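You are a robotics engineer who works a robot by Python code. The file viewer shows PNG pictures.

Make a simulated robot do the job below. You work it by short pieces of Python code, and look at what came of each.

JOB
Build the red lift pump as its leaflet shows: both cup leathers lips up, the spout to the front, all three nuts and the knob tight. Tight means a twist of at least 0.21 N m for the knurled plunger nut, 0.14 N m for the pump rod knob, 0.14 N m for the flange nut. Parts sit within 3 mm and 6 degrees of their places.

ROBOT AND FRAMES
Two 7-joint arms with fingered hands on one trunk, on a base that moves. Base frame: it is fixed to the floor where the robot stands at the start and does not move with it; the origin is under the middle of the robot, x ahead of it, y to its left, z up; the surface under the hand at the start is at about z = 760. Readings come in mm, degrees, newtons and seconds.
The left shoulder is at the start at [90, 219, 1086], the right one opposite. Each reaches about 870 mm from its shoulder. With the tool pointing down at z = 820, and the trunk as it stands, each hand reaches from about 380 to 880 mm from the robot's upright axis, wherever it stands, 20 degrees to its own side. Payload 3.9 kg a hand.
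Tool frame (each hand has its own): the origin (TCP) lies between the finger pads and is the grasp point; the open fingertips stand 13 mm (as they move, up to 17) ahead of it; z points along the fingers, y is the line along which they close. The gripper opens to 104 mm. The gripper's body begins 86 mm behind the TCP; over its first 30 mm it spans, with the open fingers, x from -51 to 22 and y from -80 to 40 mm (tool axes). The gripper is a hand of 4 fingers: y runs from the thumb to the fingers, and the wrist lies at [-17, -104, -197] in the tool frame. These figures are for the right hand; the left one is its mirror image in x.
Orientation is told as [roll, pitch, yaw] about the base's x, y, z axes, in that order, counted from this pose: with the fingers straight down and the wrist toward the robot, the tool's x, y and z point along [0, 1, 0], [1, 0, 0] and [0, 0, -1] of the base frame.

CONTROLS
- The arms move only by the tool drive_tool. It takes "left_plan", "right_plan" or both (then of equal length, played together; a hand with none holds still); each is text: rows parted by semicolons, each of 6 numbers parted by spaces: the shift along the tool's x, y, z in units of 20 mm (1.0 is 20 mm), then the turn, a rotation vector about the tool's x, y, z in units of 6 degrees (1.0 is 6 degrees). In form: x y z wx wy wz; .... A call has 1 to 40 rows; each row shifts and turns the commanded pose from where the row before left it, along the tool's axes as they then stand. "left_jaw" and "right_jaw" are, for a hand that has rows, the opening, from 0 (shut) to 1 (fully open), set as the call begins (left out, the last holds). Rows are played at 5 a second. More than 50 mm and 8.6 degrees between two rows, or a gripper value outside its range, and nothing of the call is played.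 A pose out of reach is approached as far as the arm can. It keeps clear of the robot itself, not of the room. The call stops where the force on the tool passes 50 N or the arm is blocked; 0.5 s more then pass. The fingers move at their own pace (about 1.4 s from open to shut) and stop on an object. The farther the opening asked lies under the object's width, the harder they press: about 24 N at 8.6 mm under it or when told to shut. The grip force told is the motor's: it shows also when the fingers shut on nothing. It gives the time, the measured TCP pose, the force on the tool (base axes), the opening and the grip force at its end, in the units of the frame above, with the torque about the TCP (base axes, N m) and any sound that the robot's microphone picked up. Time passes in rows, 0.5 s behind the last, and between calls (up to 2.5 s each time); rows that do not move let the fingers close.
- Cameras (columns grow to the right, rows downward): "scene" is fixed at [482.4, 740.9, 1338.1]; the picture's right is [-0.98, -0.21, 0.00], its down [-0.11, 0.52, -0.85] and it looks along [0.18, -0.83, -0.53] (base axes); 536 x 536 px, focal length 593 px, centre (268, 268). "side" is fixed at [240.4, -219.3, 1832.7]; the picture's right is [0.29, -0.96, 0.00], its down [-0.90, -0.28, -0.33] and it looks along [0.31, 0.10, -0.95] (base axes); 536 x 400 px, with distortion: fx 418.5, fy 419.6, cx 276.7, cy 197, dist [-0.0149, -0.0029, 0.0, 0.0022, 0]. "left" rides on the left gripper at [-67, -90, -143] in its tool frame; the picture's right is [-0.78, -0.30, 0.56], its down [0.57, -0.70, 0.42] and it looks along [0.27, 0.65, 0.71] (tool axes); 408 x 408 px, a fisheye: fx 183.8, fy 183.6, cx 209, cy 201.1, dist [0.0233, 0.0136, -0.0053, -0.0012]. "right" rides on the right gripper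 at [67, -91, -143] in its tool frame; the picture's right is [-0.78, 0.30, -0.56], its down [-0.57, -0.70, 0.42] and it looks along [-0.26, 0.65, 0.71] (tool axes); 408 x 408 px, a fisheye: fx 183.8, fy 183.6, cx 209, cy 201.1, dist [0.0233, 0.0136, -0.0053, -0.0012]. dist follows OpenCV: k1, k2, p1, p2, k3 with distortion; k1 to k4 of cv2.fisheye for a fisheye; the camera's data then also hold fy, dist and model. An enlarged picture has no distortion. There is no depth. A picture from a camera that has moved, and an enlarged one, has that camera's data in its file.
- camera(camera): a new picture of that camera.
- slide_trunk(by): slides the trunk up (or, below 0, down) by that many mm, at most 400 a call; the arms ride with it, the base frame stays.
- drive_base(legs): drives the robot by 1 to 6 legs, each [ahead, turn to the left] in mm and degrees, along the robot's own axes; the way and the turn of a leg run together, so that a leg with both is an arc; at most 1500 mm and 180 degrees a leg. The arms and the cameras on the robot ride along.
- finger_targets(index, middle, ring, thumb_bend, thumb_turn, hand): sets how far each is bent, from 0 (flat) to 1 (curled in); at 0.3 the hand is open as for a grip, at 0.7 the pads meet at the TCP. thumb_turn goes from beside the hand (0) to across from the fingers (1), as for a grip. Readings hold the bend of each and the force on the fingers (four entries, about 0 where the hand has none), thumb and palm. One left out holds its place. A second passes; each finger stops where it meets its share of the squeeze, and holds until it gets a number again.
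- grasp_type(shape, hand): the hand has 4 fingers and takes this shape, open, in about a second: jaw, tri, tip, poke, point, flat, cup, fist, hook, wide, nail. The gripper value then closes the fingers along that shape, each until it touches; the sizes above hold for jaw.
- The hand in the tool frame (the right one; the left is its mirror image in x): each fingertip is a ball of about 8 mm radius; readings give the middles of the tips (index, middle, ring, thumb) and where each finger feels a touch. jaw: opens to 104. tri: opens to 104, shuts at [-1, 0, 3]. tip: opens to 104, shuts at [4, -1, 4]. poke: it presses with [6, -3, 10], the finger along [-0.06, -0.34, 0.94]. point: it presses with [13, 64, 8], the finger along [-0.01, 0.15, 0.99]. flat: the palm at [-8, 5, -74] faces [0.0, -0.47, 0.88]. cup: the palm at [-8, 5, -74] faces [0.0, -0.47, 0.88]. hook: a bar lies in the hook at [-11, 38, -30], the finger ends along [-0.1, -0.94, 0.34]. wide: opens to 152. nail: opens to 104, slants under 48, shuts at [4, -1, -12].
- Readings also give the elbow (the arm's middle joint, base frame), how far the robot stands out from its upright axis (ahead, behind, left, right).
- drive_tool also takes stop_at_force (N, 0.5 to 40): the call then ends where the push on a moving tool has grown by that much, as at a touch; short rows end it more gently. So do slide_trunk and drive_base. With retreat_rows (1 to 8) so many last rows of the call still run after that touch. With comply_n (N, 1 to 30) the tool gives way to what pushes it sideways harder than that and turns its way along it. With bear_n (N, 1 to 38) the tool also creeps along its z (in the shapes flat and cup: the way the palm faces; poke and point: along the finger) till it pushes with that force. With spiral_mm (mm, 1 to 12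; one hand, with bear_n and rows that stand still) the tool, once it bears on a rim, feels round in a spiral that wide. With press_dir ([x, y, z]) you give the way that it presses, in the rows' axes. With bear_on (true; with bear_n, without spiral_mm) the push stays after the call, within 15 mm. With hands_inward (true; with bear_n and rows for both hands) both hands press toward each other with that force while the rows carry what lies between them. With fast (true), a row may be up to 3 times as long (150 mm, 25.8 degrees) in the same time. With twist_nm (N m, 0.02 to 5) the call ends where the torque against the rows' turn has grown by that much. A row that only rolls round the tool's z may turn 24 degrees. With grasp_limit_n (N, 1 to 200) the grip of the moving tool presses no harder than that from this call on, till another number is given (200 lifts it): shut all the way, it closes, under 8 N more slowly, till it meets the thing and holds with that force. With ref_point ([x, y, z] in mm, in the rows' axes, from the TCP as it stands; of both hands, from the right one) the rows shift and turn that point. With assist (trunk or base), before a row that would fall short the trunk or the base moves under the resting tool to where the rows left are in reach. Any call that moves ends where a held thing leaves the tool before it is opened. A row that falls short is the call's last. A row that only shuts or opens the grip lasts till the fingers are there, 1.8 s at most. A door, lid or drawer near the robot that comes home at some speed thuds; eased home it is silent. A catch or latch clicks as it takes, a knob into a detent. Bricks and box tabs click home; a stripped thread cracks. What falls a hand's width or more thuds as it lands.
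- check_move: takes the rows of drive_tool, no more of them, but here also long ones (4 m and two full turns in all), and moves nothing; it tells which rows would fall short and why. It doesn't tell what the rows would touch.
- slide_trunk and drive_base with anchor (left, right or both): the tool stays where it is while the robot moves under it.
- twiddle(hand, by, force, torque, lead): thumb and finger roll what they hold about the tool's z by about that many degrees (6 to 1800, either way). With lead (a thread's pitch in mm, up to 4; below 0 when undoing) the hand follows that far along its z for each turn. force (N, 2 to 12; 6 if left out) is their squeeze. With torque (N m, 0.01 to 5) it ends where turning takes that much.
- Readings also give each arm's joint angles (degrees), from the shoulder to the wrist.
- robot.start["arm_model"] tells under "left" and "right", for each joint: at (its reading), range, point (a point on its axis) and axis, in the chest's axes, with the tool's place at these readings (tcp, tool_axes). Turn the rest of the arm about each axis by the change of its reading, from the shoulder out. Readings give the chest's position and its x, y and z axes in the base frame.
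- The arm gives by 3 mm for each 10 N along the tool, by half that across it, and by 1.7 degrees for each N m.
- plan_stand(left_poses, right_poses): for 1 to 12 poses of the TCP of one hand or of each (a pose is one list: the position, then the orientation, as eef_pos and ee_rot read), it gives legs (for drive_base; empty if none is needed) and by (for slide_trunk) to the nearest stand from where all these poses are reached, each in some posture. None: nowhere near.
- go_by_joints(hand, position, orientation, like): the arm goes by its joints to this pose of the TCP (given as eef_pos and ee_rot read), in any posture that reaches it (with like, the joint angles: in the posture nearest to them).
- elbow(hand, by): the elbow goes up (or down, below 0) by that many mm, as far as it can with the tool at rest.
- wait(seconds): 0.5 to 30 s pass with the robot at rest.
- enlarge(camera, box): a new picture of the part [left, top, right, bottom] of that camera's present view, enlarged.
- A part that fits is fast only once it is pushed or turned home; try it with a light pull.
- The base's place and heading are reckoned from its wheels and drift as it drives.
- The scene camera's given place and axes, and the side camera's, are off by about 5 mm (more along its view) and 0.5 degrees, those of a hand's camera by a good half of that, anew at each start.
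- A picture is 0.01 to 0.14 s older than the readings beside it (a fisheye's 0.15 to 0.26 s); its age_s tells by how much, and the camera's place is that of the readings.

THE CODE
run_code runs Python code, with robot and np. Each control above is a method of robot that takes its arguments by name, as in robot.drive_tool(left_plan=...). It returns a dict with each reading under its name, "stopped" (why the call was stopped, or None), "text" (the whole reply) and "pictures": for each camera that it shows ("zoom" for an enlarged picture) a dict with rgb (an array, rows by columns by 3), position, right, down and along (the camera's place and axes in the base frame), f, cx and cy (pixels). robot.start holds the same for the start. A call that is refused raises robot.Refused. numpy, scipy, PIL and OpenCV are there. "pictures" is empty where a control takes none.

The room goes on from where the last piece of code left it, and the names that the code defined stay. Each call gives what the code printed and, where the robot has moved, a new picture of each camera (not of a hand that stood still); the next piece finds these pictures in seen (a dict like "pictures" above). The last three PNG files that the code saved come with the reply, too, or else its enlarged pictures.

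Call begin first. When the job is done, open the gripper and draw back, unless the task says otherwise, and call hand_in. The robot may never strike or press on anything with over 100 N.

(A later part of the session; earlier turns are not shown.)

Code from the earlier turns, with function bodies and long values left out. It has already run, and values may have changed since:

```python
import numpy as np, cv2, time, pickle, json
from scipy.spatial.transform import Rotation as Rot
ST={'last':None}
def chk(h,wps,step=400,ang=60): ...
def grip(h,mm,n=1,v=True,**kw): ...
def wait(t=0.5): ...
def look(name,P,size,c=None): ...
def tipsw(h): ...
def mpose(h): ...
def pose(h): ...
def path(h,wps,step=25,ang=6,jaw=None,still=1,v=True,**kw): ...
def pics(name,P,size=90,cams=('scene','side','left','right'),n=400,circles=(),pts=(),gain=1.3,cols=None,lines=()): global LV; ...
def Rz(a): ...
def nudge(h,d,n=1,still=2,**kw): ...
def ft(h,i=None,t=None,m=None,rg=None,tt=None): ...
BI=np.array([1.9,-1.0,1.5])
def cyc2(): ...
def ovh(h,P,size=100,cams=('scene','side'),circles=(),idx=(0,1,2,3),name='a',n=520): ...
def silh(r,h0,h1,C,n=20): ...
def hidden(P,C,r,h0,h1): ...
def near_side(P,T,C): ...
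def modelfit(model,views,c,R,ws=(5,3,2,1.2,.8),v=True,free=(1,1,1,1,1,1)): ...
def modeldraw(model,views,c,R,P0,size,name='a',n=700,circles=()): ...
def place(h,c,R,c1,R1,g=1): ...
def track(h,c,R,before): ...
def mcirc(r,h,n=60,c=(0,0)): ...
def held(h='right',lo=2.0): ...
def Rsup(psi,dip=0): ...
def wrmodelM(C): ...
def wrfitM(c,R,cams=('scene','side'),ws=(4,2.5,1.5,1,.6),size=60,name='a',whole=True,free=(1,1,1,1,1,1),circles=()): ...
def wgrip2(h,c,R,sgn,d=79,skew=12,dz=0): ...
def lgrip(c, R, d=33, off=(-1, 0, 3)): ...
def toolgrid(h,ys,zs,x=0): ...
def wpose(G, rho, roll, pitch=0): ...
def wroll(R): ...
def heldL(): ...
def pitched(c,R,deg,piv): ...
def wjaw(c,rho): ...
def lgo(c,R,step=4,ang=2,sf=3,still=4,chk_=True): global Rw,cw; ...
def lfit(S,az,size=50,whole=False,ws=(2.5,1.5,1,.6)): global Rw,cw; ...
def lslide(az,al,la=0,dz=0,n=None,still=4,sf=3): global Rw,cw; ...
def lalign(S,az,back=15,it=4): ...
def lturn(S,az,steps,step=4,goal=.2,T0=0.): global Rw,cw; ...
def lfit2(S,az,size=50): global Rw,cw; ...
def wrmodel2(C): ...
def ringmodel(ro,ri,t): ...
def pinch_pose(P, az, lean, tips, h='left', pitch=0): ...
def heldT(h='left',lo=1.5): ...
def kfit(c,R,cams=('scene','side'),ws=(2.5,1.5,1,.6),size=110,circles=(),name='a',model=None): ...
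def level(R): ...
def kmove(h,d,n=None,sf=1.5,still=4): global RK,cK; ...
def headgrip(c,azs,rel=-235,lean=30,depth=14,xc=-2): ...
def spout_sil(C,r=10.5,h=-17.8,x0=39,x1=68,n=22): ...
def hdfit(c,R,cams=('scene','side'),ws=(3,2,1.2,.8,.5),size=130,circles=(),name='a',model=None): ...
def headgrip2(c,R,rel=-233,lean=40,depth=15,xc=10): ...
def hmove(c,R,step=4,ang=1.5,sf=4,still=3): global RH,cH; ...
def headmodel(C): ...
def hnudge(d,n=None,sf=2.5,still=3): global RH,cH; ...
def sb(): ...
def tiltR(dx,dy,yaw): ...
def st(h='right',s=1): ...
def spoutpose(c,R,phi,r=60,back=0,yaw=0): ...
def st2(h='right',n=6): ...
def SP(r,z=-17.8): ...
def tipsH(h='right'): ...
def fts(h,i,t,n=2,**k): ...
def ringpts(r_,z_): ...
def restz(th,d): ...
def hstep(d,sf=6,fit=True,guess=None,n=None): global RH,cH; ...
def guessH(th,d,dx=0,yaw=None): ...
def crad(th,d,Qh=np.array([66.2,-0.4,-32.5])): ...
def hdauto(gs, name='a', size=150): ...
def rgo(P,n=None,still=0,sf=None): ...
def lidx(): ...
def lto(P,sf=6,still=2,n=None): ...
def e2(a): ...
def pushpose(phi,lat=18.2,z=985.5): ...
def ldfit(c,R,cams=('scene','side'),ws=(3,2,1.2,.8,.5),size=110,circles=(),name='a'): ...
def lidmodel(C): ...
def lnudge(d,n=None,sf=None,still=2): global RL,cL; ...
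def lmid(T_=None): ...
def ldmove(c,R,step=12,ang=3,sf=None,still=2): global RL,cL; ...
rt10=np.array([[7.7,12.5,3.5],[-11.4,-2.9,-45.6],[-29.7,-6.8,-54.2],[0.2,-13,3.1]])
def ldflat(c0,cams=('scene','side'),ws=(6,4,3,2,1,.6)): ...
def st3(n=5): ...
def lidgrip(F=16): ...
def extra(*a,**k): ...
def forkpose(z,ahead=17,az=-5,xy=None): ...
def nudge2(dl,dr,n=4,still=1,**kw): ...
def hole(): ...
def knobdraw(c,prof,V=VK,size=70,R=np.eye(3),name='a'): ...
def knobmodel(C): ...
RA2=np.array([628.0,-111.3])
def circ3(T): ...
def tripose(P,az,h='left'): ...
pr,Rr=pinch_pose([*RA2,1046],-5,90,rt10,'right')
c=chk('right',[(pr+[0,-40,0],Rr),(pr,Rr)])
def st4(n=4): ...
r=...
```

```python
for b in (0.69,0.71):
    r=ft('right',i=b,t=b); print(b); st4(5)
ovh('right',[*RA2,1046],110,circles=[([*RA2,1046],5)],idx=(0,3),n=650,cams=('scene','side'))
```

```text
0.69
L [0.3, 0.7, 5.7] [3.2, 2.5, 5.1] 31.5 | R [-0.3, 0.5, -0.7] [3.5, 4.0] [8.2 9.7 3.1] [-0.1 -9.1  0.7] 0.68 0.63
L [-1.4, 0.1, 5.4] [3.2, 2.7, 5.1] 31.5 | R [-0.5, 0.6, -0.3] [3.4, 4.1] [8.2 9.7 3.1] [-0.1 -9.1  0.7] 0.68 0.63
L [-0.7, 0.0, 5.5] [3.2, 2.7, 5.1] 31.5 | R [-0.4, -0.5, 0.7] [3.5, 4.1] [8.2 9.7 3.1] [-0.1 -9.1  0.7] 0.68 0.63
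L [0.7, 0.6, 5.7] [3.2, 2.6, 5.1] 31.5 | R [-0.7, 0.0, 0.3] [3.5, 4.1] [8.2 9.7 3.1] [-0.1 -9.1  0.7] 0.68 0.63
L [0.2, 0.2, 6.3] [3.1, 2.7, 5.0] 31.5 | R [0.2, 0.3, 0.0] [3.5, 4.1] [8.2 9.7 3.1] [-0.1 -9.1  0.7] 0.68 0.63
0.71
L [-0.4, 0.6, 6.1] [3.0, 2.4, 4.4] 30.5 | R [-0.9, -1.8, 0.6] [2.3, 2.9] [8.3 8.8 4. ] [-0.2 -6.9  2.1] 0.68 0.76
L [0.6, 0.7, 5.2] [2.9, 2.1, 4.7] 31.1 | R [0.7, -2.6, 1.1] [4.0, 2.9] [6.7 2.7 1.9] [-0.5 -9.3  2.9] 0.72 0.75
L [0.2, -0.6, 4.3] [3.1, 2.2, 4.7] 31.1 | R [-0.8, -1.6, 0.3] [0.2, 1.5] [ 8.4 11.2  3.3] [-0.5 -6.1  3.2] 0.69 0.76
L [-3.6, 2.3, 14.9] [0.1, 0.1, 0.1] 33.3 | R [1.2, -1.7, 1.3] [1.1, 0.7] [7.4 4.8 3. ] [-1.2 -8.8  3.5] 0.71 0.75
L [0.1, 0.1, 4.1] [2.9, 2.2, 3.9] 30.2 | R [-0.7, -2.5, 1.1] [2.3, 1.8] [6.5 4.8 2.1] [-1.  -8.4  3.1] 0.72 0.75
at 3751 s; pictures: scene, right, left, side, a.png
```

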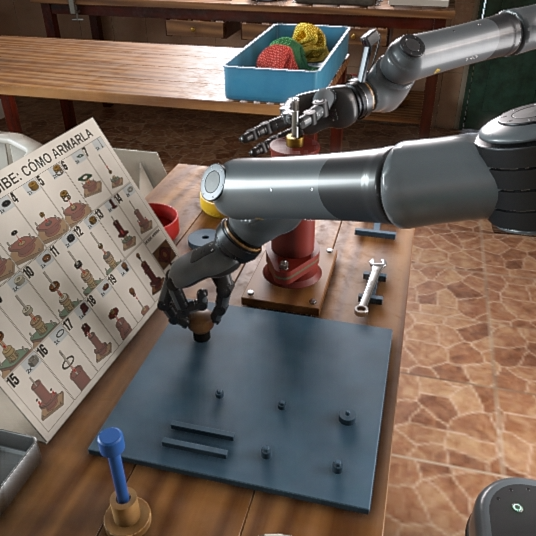

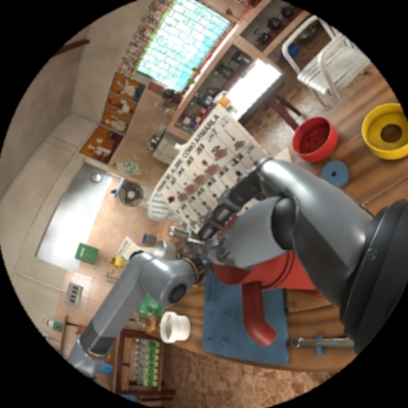

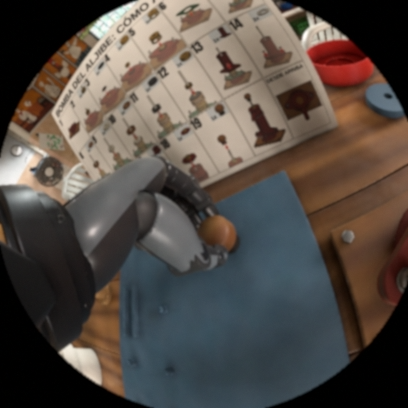

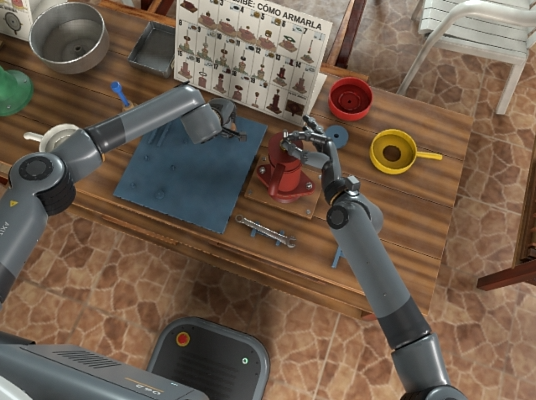

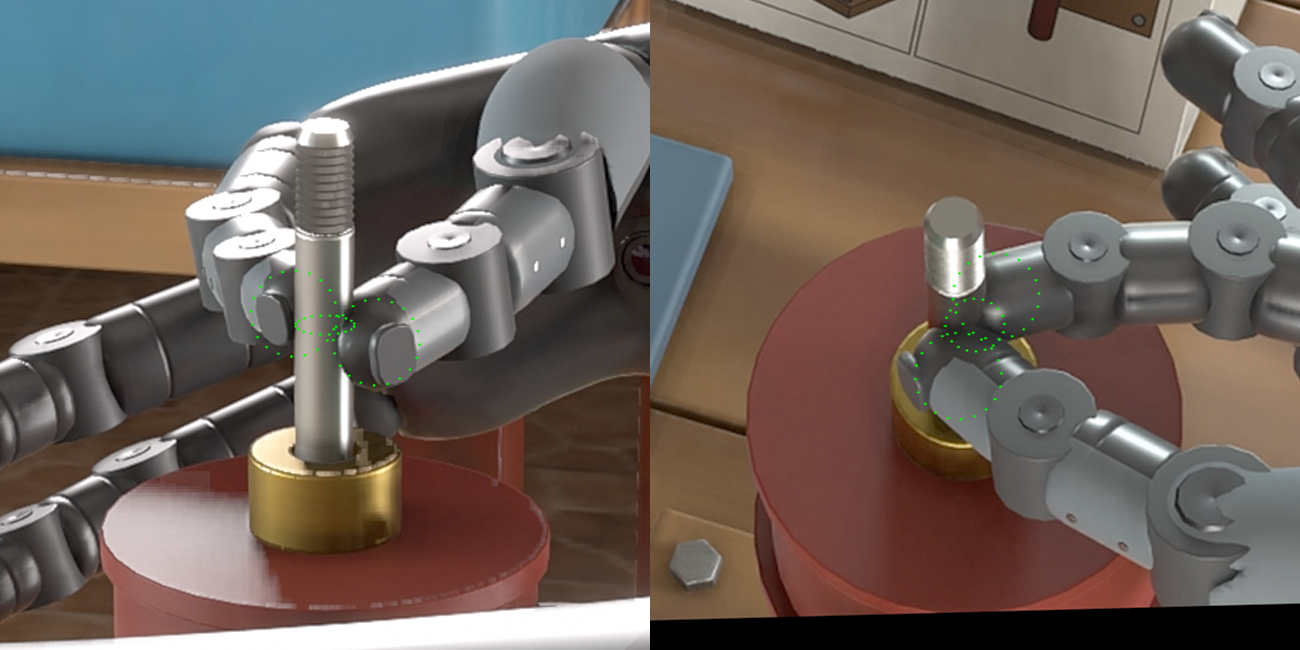

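```python
r=ft('right',i=0.5,t=0.5); st4(3)
r=nudge('right',[0,-45,0],n=4,still=1)
cL,RL=ldfit(np.array([627.9,-110.6,1010.3]),np.eye(3),name='a',ws=(5,3,2,1.2,.8,.5))
r=wait(.5); print(r['left_touch'],r['left_fingertips'],r['left_mean force'])
```

```text
L [0.9, 0.5, 4.9] [2.7, 1.9, 4.0] 30.2 | R [-0.8, 0.1, 0.6] [0.0, 0.0] [ 9.8 33.   3.5] [ -4.4 -33.9   3.3] 0.5 0.46
L [0.3, -0.3, 3.8] [2.7, 1.9, 4.2] 30.2 | R [0.3, -0.8, 0.6] [0.0, 0.1] [ 9.8 33.   3.5] [ -4.4 -33.9   3.3] 0.5 0.46
L [0.6, 0.7, 5.1] [2.7, 2.0, 4.1] 30.2 | R [-1.3, -0.1, -0.6] [0.0, 0.1] [ 9.8 33.   3.5] [ -4.4 -33.9   3.3] 0.5 0.46
fit c [ 628.14 -109.8  1010.42] tilt(dx,dy deg) [ 0.31 -0.26] yaw 0.0 n 382 med 0.1
[[-6.9, 18.4, 3.6], [8.0, 17.1, 5.0], None, [-0.4, -18.4, 3.4]] [[-8.7, 22.6, 2.8], [10.7, 20.5, 2.6], [29.8, -10.4, -61.9], [0.1, -21.6, 2.3]] [0.84, -0.73, 4.8]
at 3755 s; pictures: scene, right, side, a.png
```

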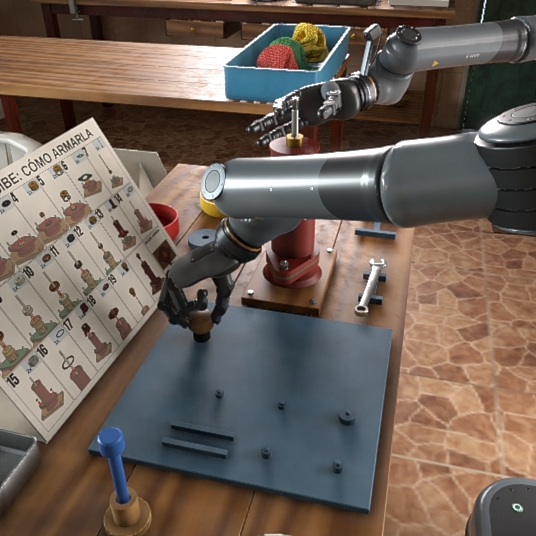

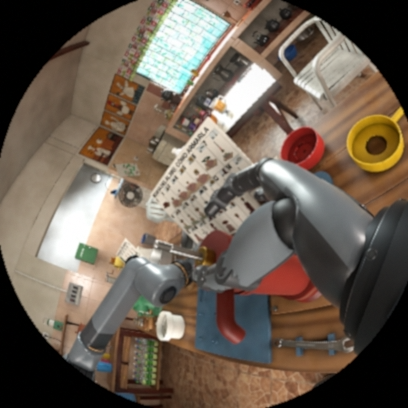

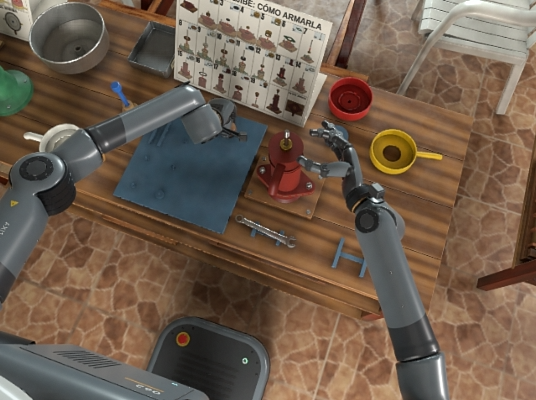

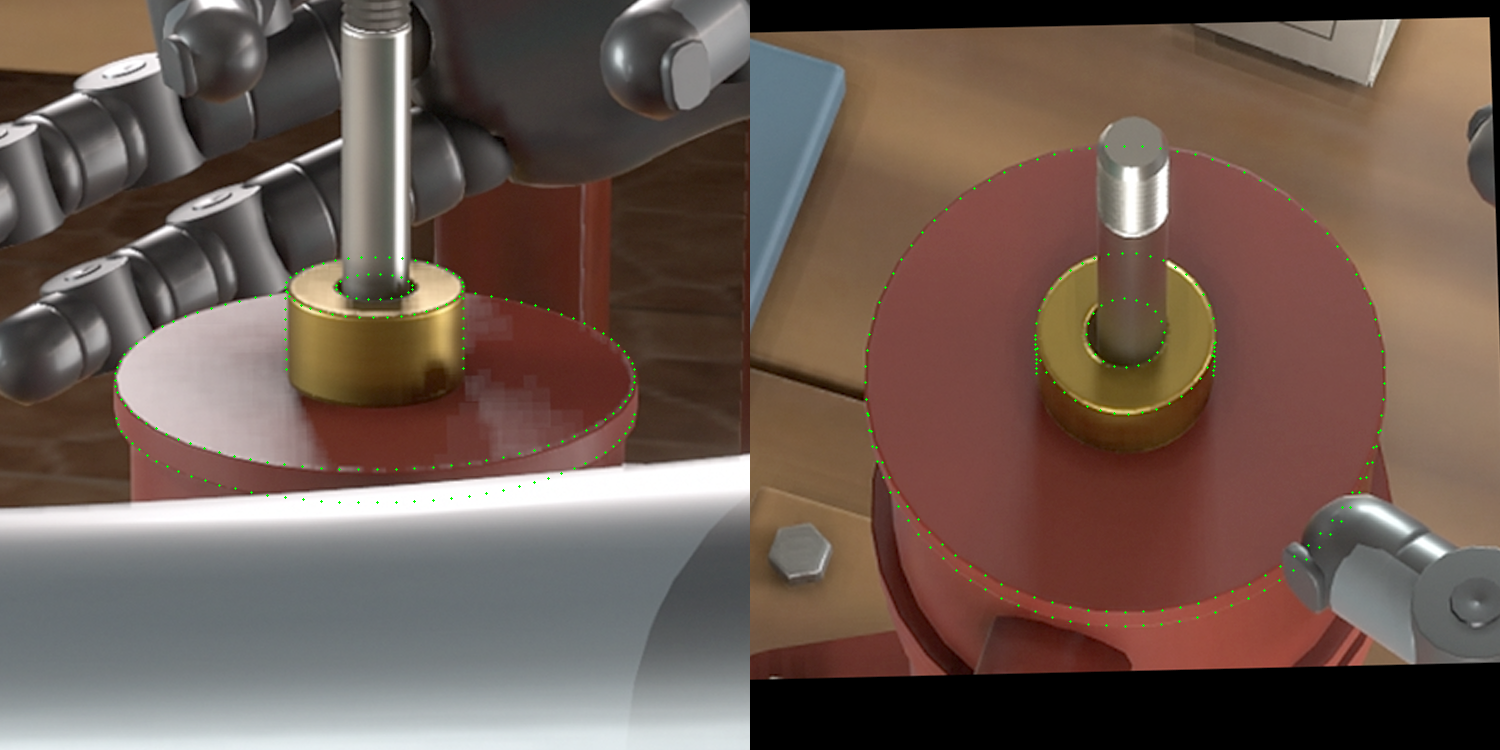

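```python
ovh('left',[731,85.5,800],100,circles=[([731,85.5,797],20),([731,85.5,810.5],20),([731,85.5,773.5],13)],idx=(0,1,3),n=750,cams=('scene','left'))
print((tipsw('left')+BI).round(1))
```

```text
[[754.2  80.  807.1]
 [748.8  98.7 807.3]
 [714.8 112.2 871.6]
 [709.2  80.9 807.5]]
at 3755 s; pictures: a.png
```

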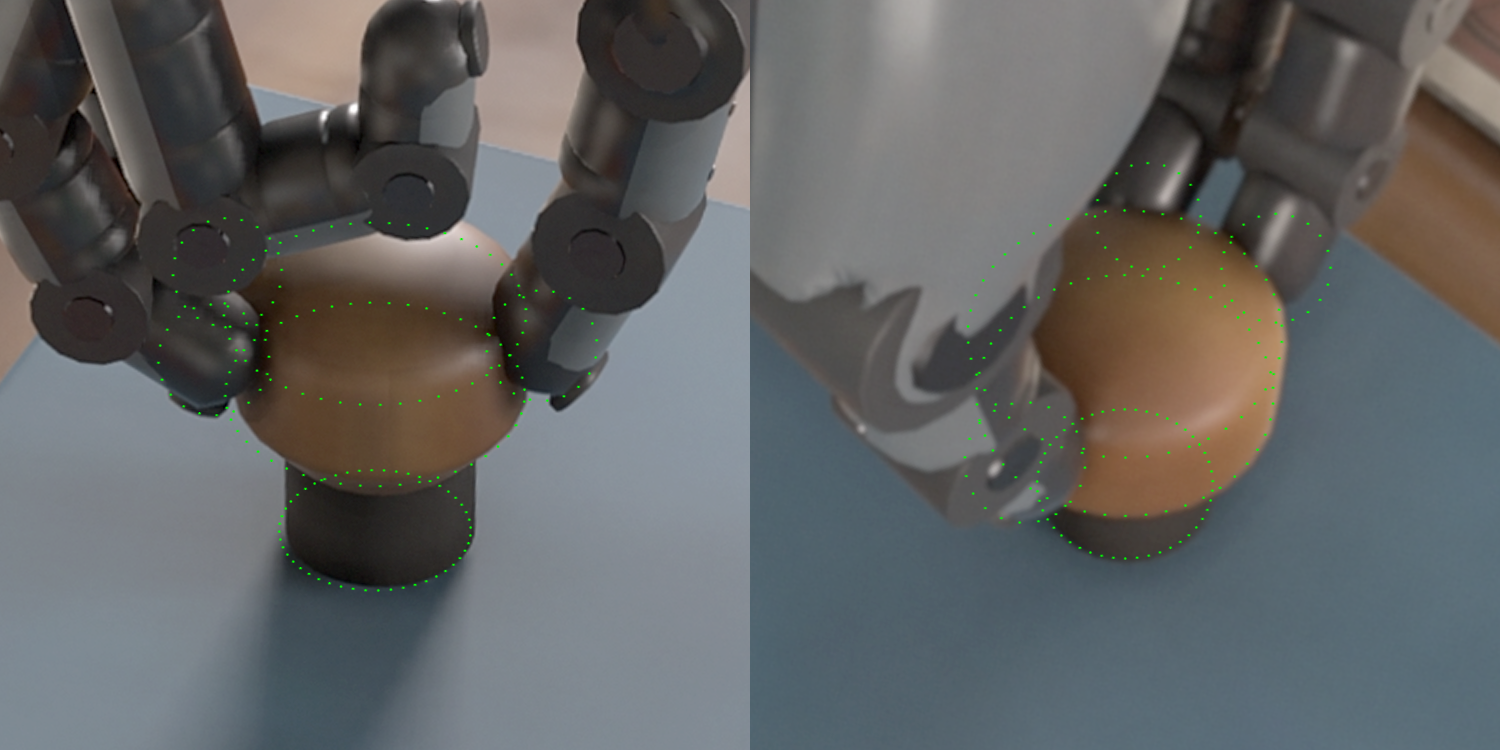

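```python
def ktest(z,lim=6):
    r=grip('left',52,n=5,v=False,grasp_limit_n=lim)
    r=path('left',[tripose([731,85.5,z],10)],step=4,still=1,v=False)
    r=grip('left',42,n=2,v=False); r=grip('left',15,n=14,v=False,grasp_limit_n=lim); r=wait(1)
    T=np.array(r['left_fingertips']); cc,rr,n=circ3(T); W=tipsw('left')+BI
    print('z',z,'tipz',W[[0,1,3],2].round(1),'R',round(rr,1),'cc',cc.round(1),'w',r['left_gripper_width'],'ff',[r['left_finger forces'][k] for k in (0,1,4)],'F',r['left_mean force'],'touch',r.get('left_touch'),'tips',T[[0,1,3]].tolist())
for z in (802,799,796): ktest(z)
ovh('left',[731,85.5,800],100,circles=[([731,85.5,797],20),([731,85.5,810.5],20),([731,85.5,773.5],13)],idx=(0,1,3),n=750,cams=('scene','left'))
```

```text
z 802 tipz [801.6 801.9 803.1] R 25.4 cc [-2.7 -0.   3.2] w 30.9 ff [4.1, 2.6, 6.2] F [0.47, 0.12, -0.1] touch [[-7.6, 18.8, 5.0], [8.4, 17.2, 4.2], None, [0.4, -19.5, 3.6]] tips [[-9.0, 24.6, 4.0], [10.7, 21.6, 3.8], [-0.2, -25.3, 2.5]]
z 799 tipz [797.8 797.7 799.5] R 26.1 cc [-0.8  0.5  3.8] w 32.9 ff [2.7, 2.9, 5.4] F [-0.3, 0.09, -0.06] touch [[-6.9, 20.4, 4.0], [8.0, 19.0, 4.2], None, [-0.2, -19.1, 3.8]] tips [[-9.6, 25.0, 4.6], [11.0, 23.7, 4.8], [1.0, -25.5, 2.9]]
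z 796 tipz [796.  795.6 796. ] R 26.0 cc [-0.9  0.8  3.8] w 34.3 ff [3.1, 1.7, 4.7] F [0.04, 0.24, 0.08] touch [[-7.1, 21.1, 1.6], [7.7, 19.2, 1.8], None, [0.6, -18.6, 3.1]] tips [[-8.9, 25.5, 3.7], [11.3, 23.7, 4.1], [0.8, -25.1, 3.8]]
at 3780 s; pictures: scene, left, side, a.png
```

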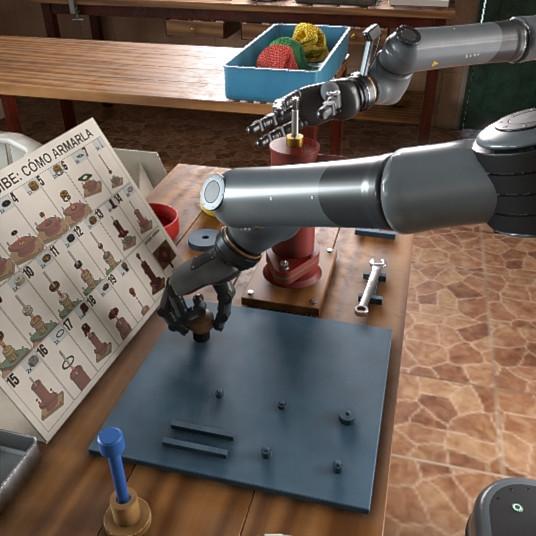

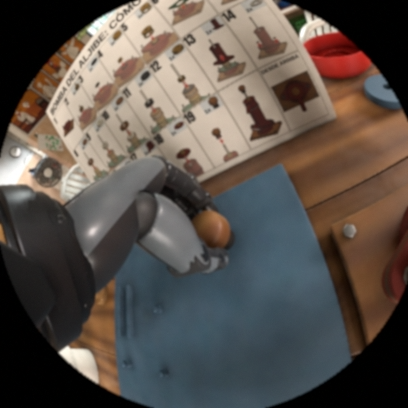

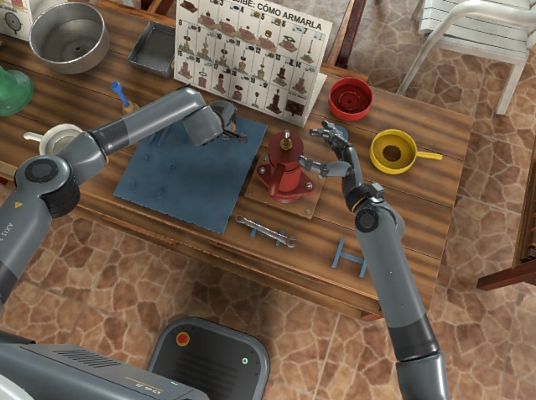

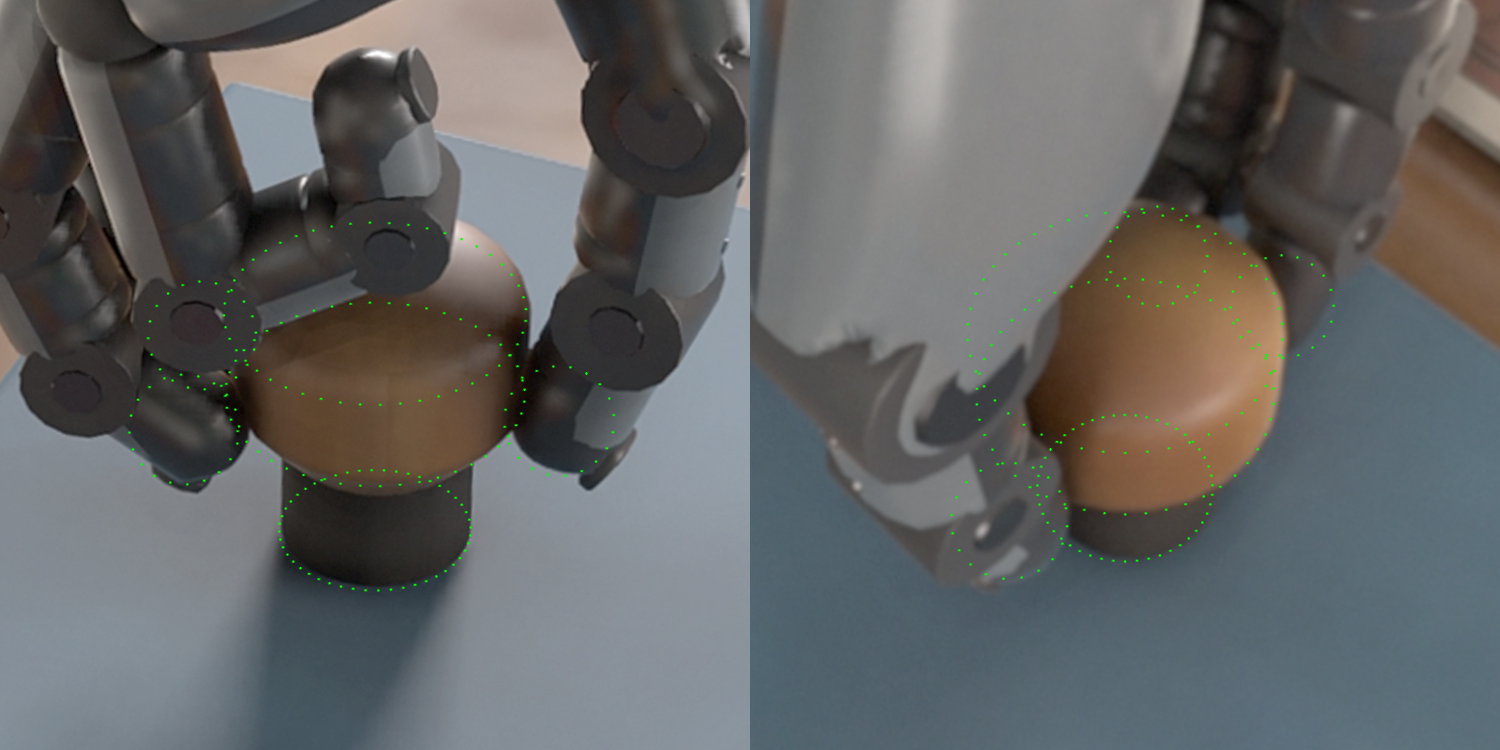

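```python
r=grip('left',52,n=5,v=False,grasp_limit_n=6)
r=path('left',[tripose([731,85.5,784],10)],step=3,still=1,stop_at_force=3)
print((tipsw('left')+BI).round(1))
r=grip('left',40,n=3,v=False); r=grip('left',10,n=18,grasp_limit_n=6); r=wait(1)
T=np.array(r['left_fingertips']); print(circ3(T),r['left_touch'],r['left_finger forces'],r['left_mean force'])
ovh('left',[731,85.5,795],100,circles=[([731,85.5,773.5],13)],idx=(0,1,3),n=750,cams=('scene','left'))
```

```text
l t=3783.4 p=[729.2, 85.4, 785.8] rpy=[0.2, 0.3, 9.8] F=[0.1, 0.0, 0.1] T=[-0.02, 0.01, 0.0] w=51.4 g=0.0 ff=[0.0, 0.0, 0.0, 0.0, 0.1, 0.0] j4:35
[[765.1  80.6 783.6]
 [762.5 101.1 783.4]
 [719.6 112.7 841.9]
 [696.5  80.3 784.1]]
l t=3788.9 p=[729.6, 85.8, 785.8] rpy=[0.2, 0.3, 9.8] F=[-0.3, -0.2, -0.1] T=[-0.01, -0.01, -0.03] w=23.7 g=5.4 ff=[3.3, 0.7, 0.1, 0.0, 3.4, 0.1] j4:35
   tips=[[-8.0, 19.4, 4.1], [11.1, 15.8, 3.0], [30.2, -4.6, -61.1], [0.5, -19.4, 1.9]] bend=[0.62, 0.64, 1.0, 0.6, 1.0]
(array([-1.72,  0.45,  2.92]), np.float64(19.999164517408747), array([ 0.05, -0.05,  1.  ])) [[-7.5, 16.2, -0.8], [7.6, 12.2, -0.1], None, [-1.3, -16.1, -6.8]] [3.3, 0.8, 0.0, 0.0, 3.4, 0.1] [0.33, -0.04, -0.07]
at 3790 s; pictures: scene, left, side, a.png
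```

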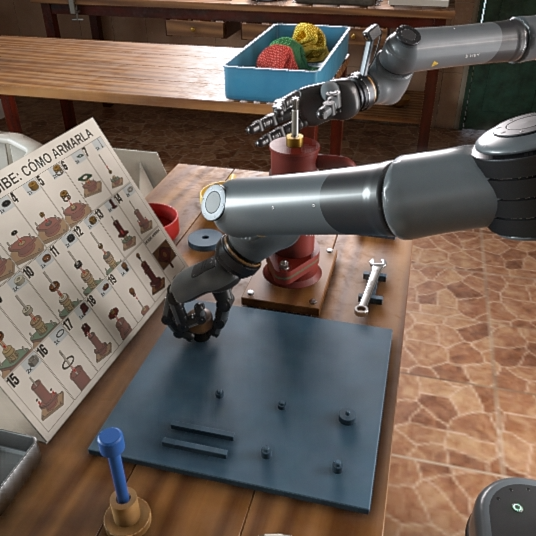

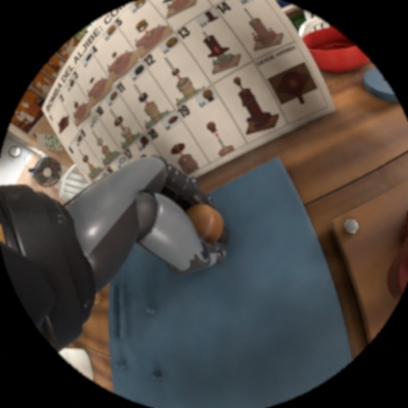

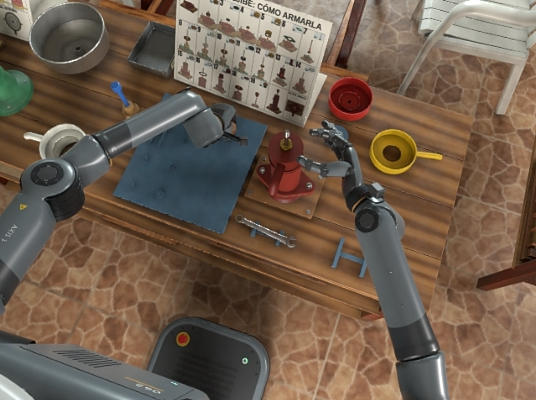

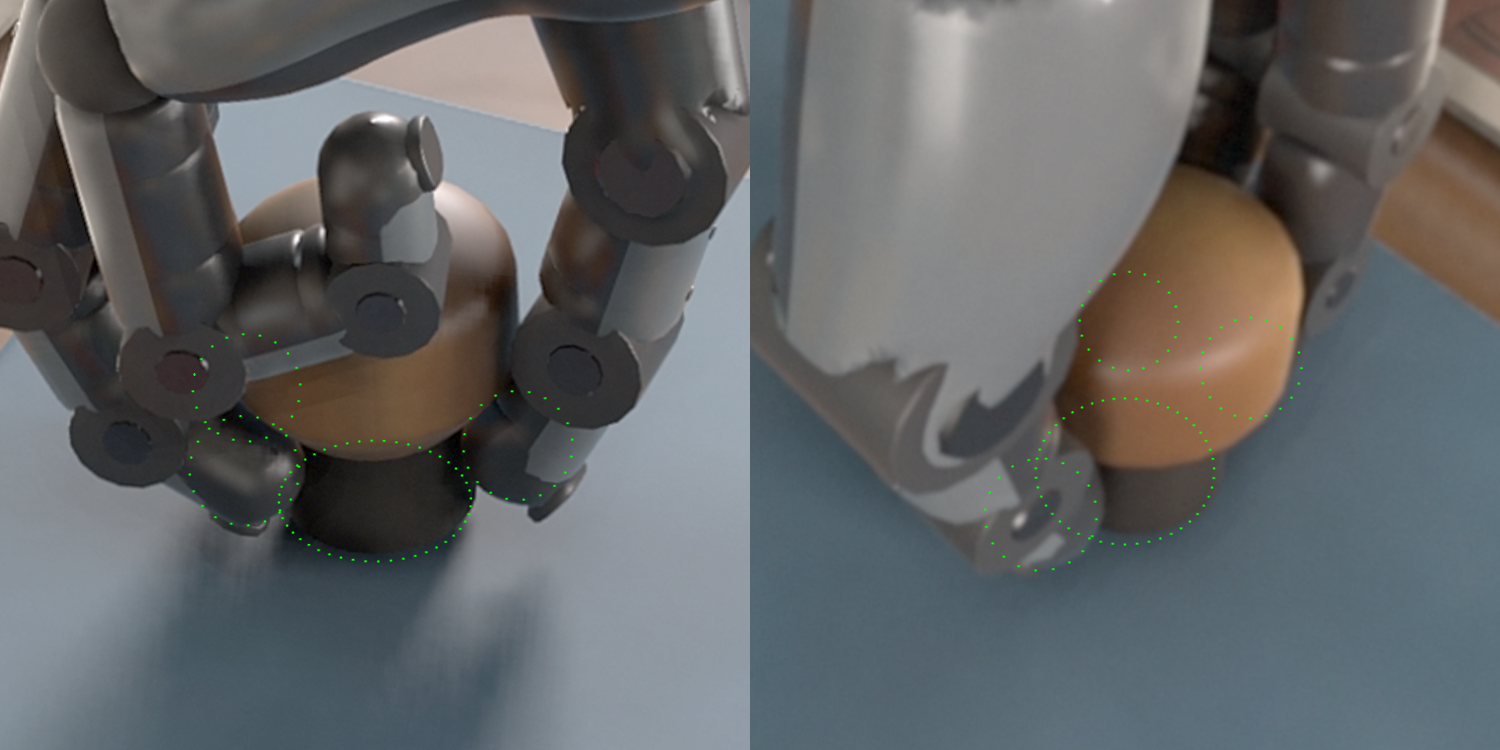

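```python
r=ft('left',rg=1.0); st2('left',1)
r=nudge('left',[0,0,25],n=5,still=1); st2('left',1); print(r['left_touch'])
r=nudge('right',[0,-40,0],n=3,still=0)
wps=[tripose([725,85.5,930],10),tripose([690,60,1080],10),tripose([640,-40,1125],12),tripose([628,-85,1125],15)]
c=chk('left',wps+[tripose([*RA2,1110],15),tripose([*RA2,1075],15)]); print(c); assert 'every row' in c
r=path('left',wps,step=12,ang=3,still=3); st2('left',1); print(r['left_touch'])
pics('a',[628,-85,1125],size=100,n=600,cols=2)
```

```text
F [-0.21, -0.04, 0.02] [-0.6, 0.5, 0.5] T [0.0, -0.02, 0.0] w 24.1 ff [3.8, 0.9, 0.0, 0.0, 3.9, 0.0] p [729.5, 85.8, 785.9]
F [-0.13, 0.03, -0.9] [0.0, 0.7, -0.9] T [-0.01, 0.0, 0.0] w 24.1 ff [3.7, 0.9, 0.1, 0.0, 3.8, 0.0] p [728.5, 86.2, 810.8]
[[-7.2, 15.6, -0.8], [7.4, 11.9, 0.0], None, [-1.1, -16.3, -6.9]]
every row is in reach
left fingertips at the last pose, as now bent (base frame): [[647.0, -113.0, 1073.0], [640.0, -95.0, 1074.0], [611.0, -83.0, 1140.0], [608.0, -115.0, 1074.0]]
l t=3804.0 p=[624.7, -83.1, 1126.8] rpy=[-0.2, -0.1, 15.0] F=[-1.0, -0.3, -0.2] T=[0.0, -0.02, -0.04] w=24.0 g=4.4 ff=[3.5, 0.9, 0.0, 0.0, 3.7, 0.1] j6:26
F [-0.04, -0.01, -0.8] [0.0, -0.8, -1.0] T [0.0, 0.02, -0.03] w 24.0 ff [3.5, 0.9, 0.1, 0.0, 3.7, 0.0] p [624.8, -83.1, 1126.8]
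[[-7.9, 16.4, -0.5], [6.6, 12.6, 0.2], None, [-0.6, -17.0, -6.9]]
at 3805 s; pictures: scene, right, left, side, a.png
```

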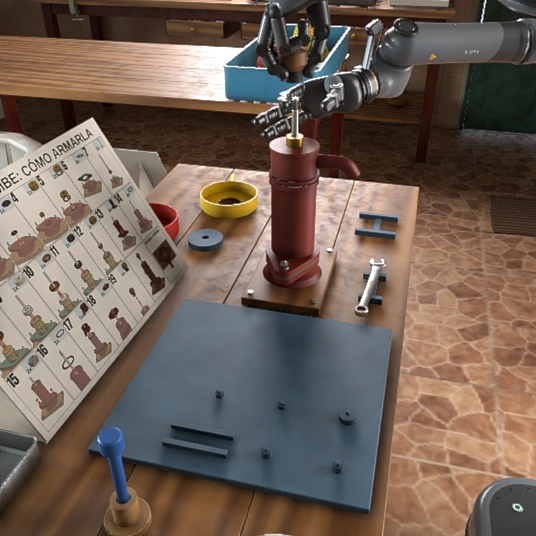

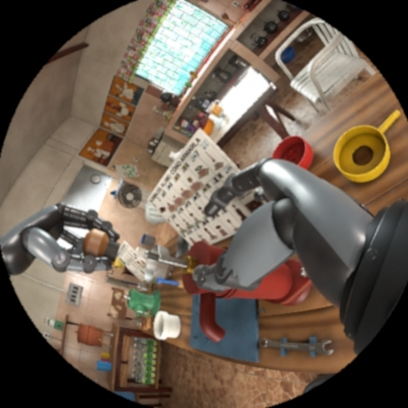

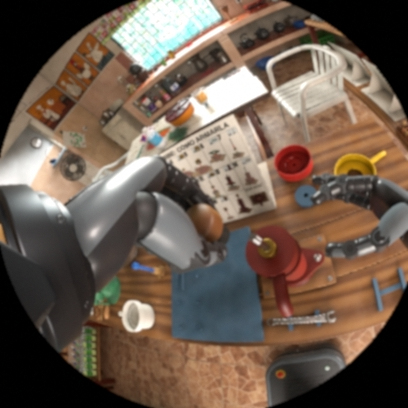

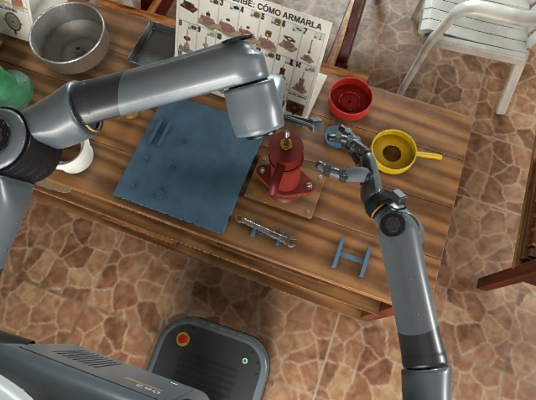

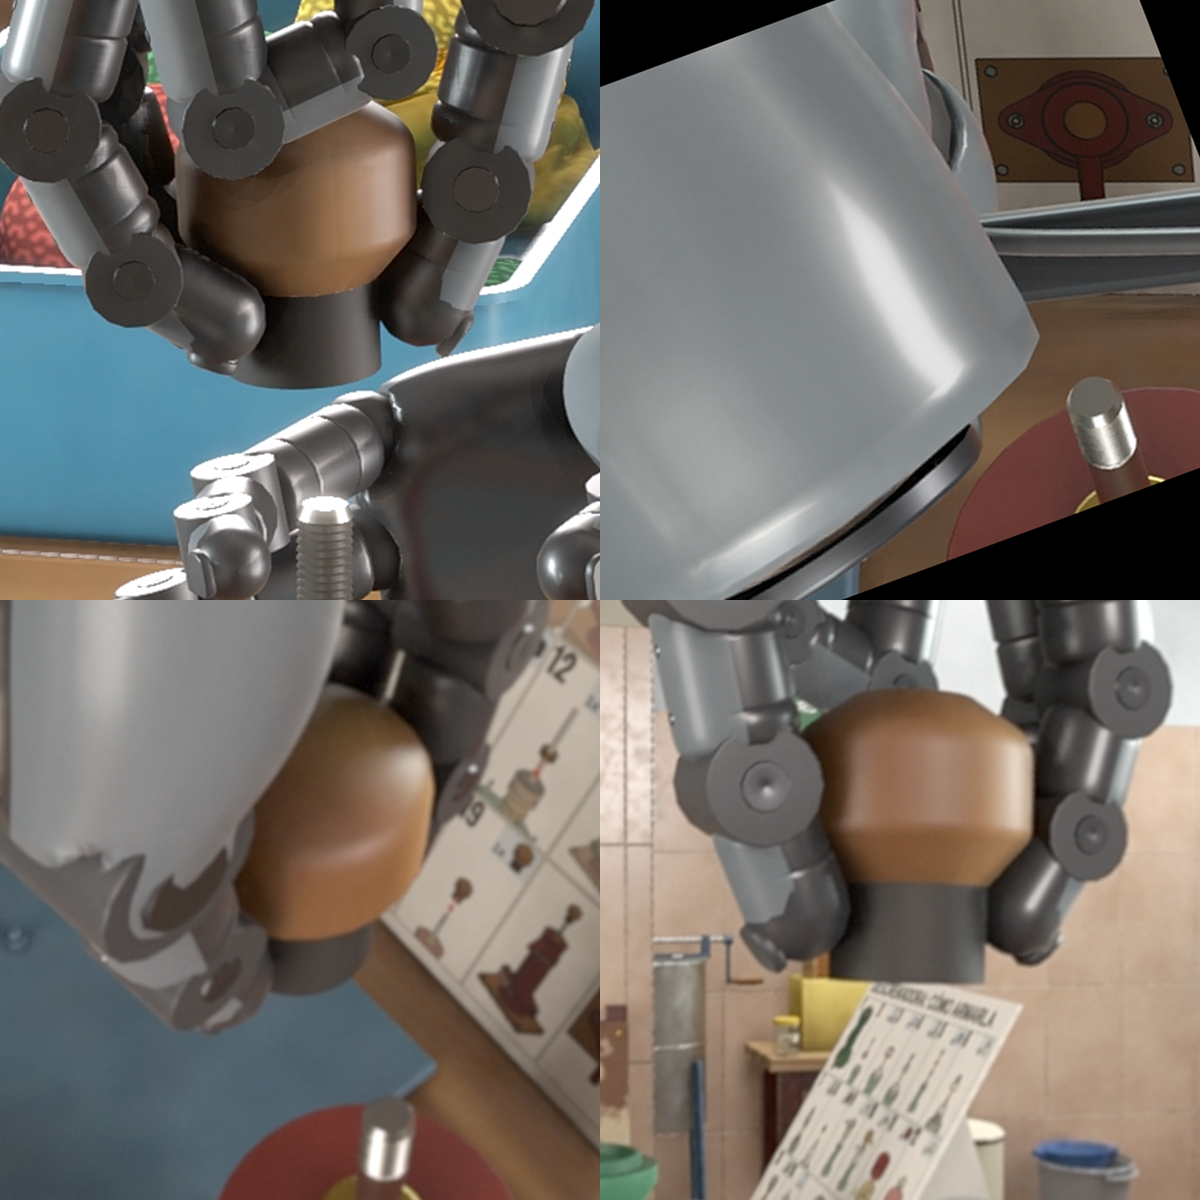

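```python
KP=[(12.9,0),(12.9,16.2),(19.9,25.2),(19.9,38.5),(12,45.5),(0,48)]
def silc(r0,h0,r1,h1,C,n=8,t0=.15,t1=.85):
    P=[];T=[]
    D=np.linalg.norm(C[:2]); a0=np.arctan2(C[1],C[0]); k=(r1-r0)/(h1-h0)
    cs=(r0+k*(C[2]-h0))/D
    if abs(cs)>=1: return np.zeros((0,3)),np.zeros((0,3))
    for sg in (1,-1):
        a=a0+sg*np.arccos(cs); e=np.array([np.cos(a),np.sin(a)])
        for t in np.linspace(t0,t1,n):
            P.append(np.r_[(r0+t*(r1-r0))*e,h0+t*(h1-h0)]); v=np.r_[k*e,1]; T.append(v/np.linalg.norm(v))
    return np.array(P),np.array(T)
def fingercaps(h='left'):
    # rough capsules for index, middle, thumb (tip to the knuckle behind it), base frame
    p,R=mpose(h); T=np.array(ST['last'][h+'_fingertips']); out=[]
    for j,dy in ((0,1),(1,1),(3,-1)):
        a=T[j]; b=a+np.array([0,dy*(14 if j<3 else 9),-12 if j<3 else -20]); c=b+np.array([0,dy*6,-28])
        out+= [(p+BI+R@a,p+BI+R@b,9),(p+BI+R@b,p+BI+R@c,10.5)]
    return out
KS={}
def knobmodel2(C):
    L=[near_side(*mcirc(12.9,0,60),C),silh(12.9,1,14,C,10),silh(19.9,26.5,37,C,12),near_side(*mcirc(12.9,16.2,50),C),silc(12.9,16.2,19.9,25.2,C)]
    if C[2]/np.linalg.norm(C[:2])>0.8: L[3]=near_side(*mcirc(19.9,25.2,60),C)
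    P,T=np.vstack([l[0] for l in L]),np.vstack([l[1] for l in L])
    k=~hidden(P+0.05*(C-P)/np.linalg.norm(C-P,axis=1)[:,None],C,19.3,25.2,38.5) if C[2]>60 else np.ones(len(P),bool)
    if 'c' in KS:
        c,R=KS['c'],KS['R']; W=c+P@R.T; Cw=c+R@C; u=(Cw-W)/np.linalg.norm(Cw-W,axis=1)[:,None]
        X=W[:,None]+np.linspace(-12,60,25)[None,:,None]*u[:,None]
        for a,b,rr in KS['caps']:
            t=np.clip(((X-a)@(b-a))/((b-a)@(b-a)),0,1); d=np.linalg.norm(X-(a+t[...,None]*(b-a)),axis=2)
            k&=~((d[:,4:]<rr).any(1))
    return P[k],T[k]
def knfit(c,R,cams=('scene','right','left'),ws=(3,2,1.2,.8,.5),free=(1,1,1,1,1,0),name='a',caps=True,size=80,circles=(),V=None):
    KS.clear()
    if caps: KS.update(c=np.array(c,float),R=R,caps=fingercaps('left'))
    V=V or [look(k,np.array(c)+[0,0,15],100) for k in cams]
    c,R=modelfit(knobmodel2,V,c,R,ws,free=free); modeldraw(knobmodel2,V,c,R,c+[0,0,14],size,name=name,n=600,circles=circles); return c,R
cK,RK=knfit([627.5,-85,1115],np.eye(3))
```

```text
fit c [ 627.3   -84.2  1113.38] tilt(dx,dy deg) [2.91 1.14] yaw -0.01 n 178 med 0.09
at 3805 s; pictures: a.png
```

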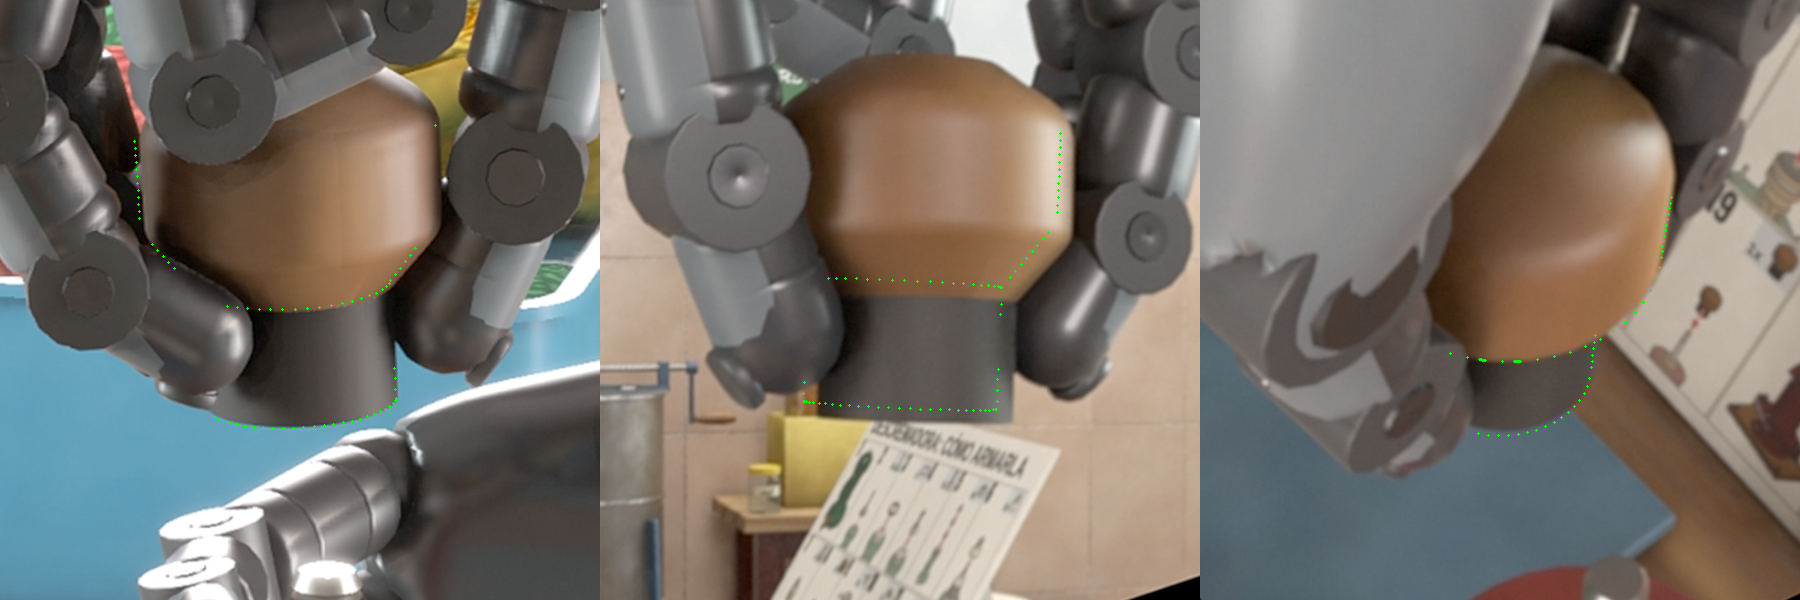

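```python
p,R=pose('right'); cc=np.r_[RA2,p[2]]
wps=[(cc+Rz(a)@(p-cc),Rz(a)@R) for a in (-15,-30,-45)]
c=chk('right',wps); print(c)
if 'every row' in c: r=path('right',wps,step=20,ang=5,still=1)
RK=tiltR(2.2,0.5) if False else Rot.from_rotvec(np.radians([-0.5,2.2,0])).as_matrix()
RT=np.array([628.1,-110.6,1082.5])
b=pose('left'); tgt=place('left',cK,RK,RT+[0,0,25],np.eye(3)); tgt2=place('left',cK,RK,RT+[0,0,8],np.eye(3))
c=chk('left',[tgt,tgt2]); print(c); assert 'every row' in c
r=path('left',[tgt,tgt2],step=5,ang=2,still=3); cK,RK=track('left',cK,RK,b); print(cK)
pics('a',RT+[0,0,15],size=80,n=600,cams=('scene','right','left'),circles=[(RT,4.2),(cK,12.9)])
```

```text
every row is in reach
right fingertips at the last pose, as now bent (base frame): [[589.0, -196.0, 1041.0], [612.0, -242.0, 1004.0], [600.0, -236.0, 981.0], [545.0, -143.0, 1045.0]]
r t=3807.8 p=[564.7, -171.3, 1041.0] rpy=[89.7, 16.5, -50.7] F=[-0.1, 0.5, -0.6] T=[-0.04, 0.0, 0.0] w=54.1 g=0.1 ff=[0.1, 0.0, 0.0, 0.0, 0.1, 0.0] j4:16
every row is in reach
left fingertips at the last pose, as now bent (base frame): [[647.0, -114.0, 1100.0], [640.0, -96.0, 1101.0], [609.0, -84.0, 1166.0], [608.0, -116.0, 1100.0]]
l t=3810.5 p=[625.9, -109.9, 1104.4] rpy=[-0.1, -2.2, 15.0] F=[0.0, 0.0, -0.7] T=[0.03, 0.0, 0.01] w=24.0 g=4.4 ff=[3.6, 0.9, 0.0, 0.0, 3.7, 0.1] j6:28
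[ 628.14 -110.37 1090.65]
at 3811 s; pictures: scene, right, left, side, a.png
```

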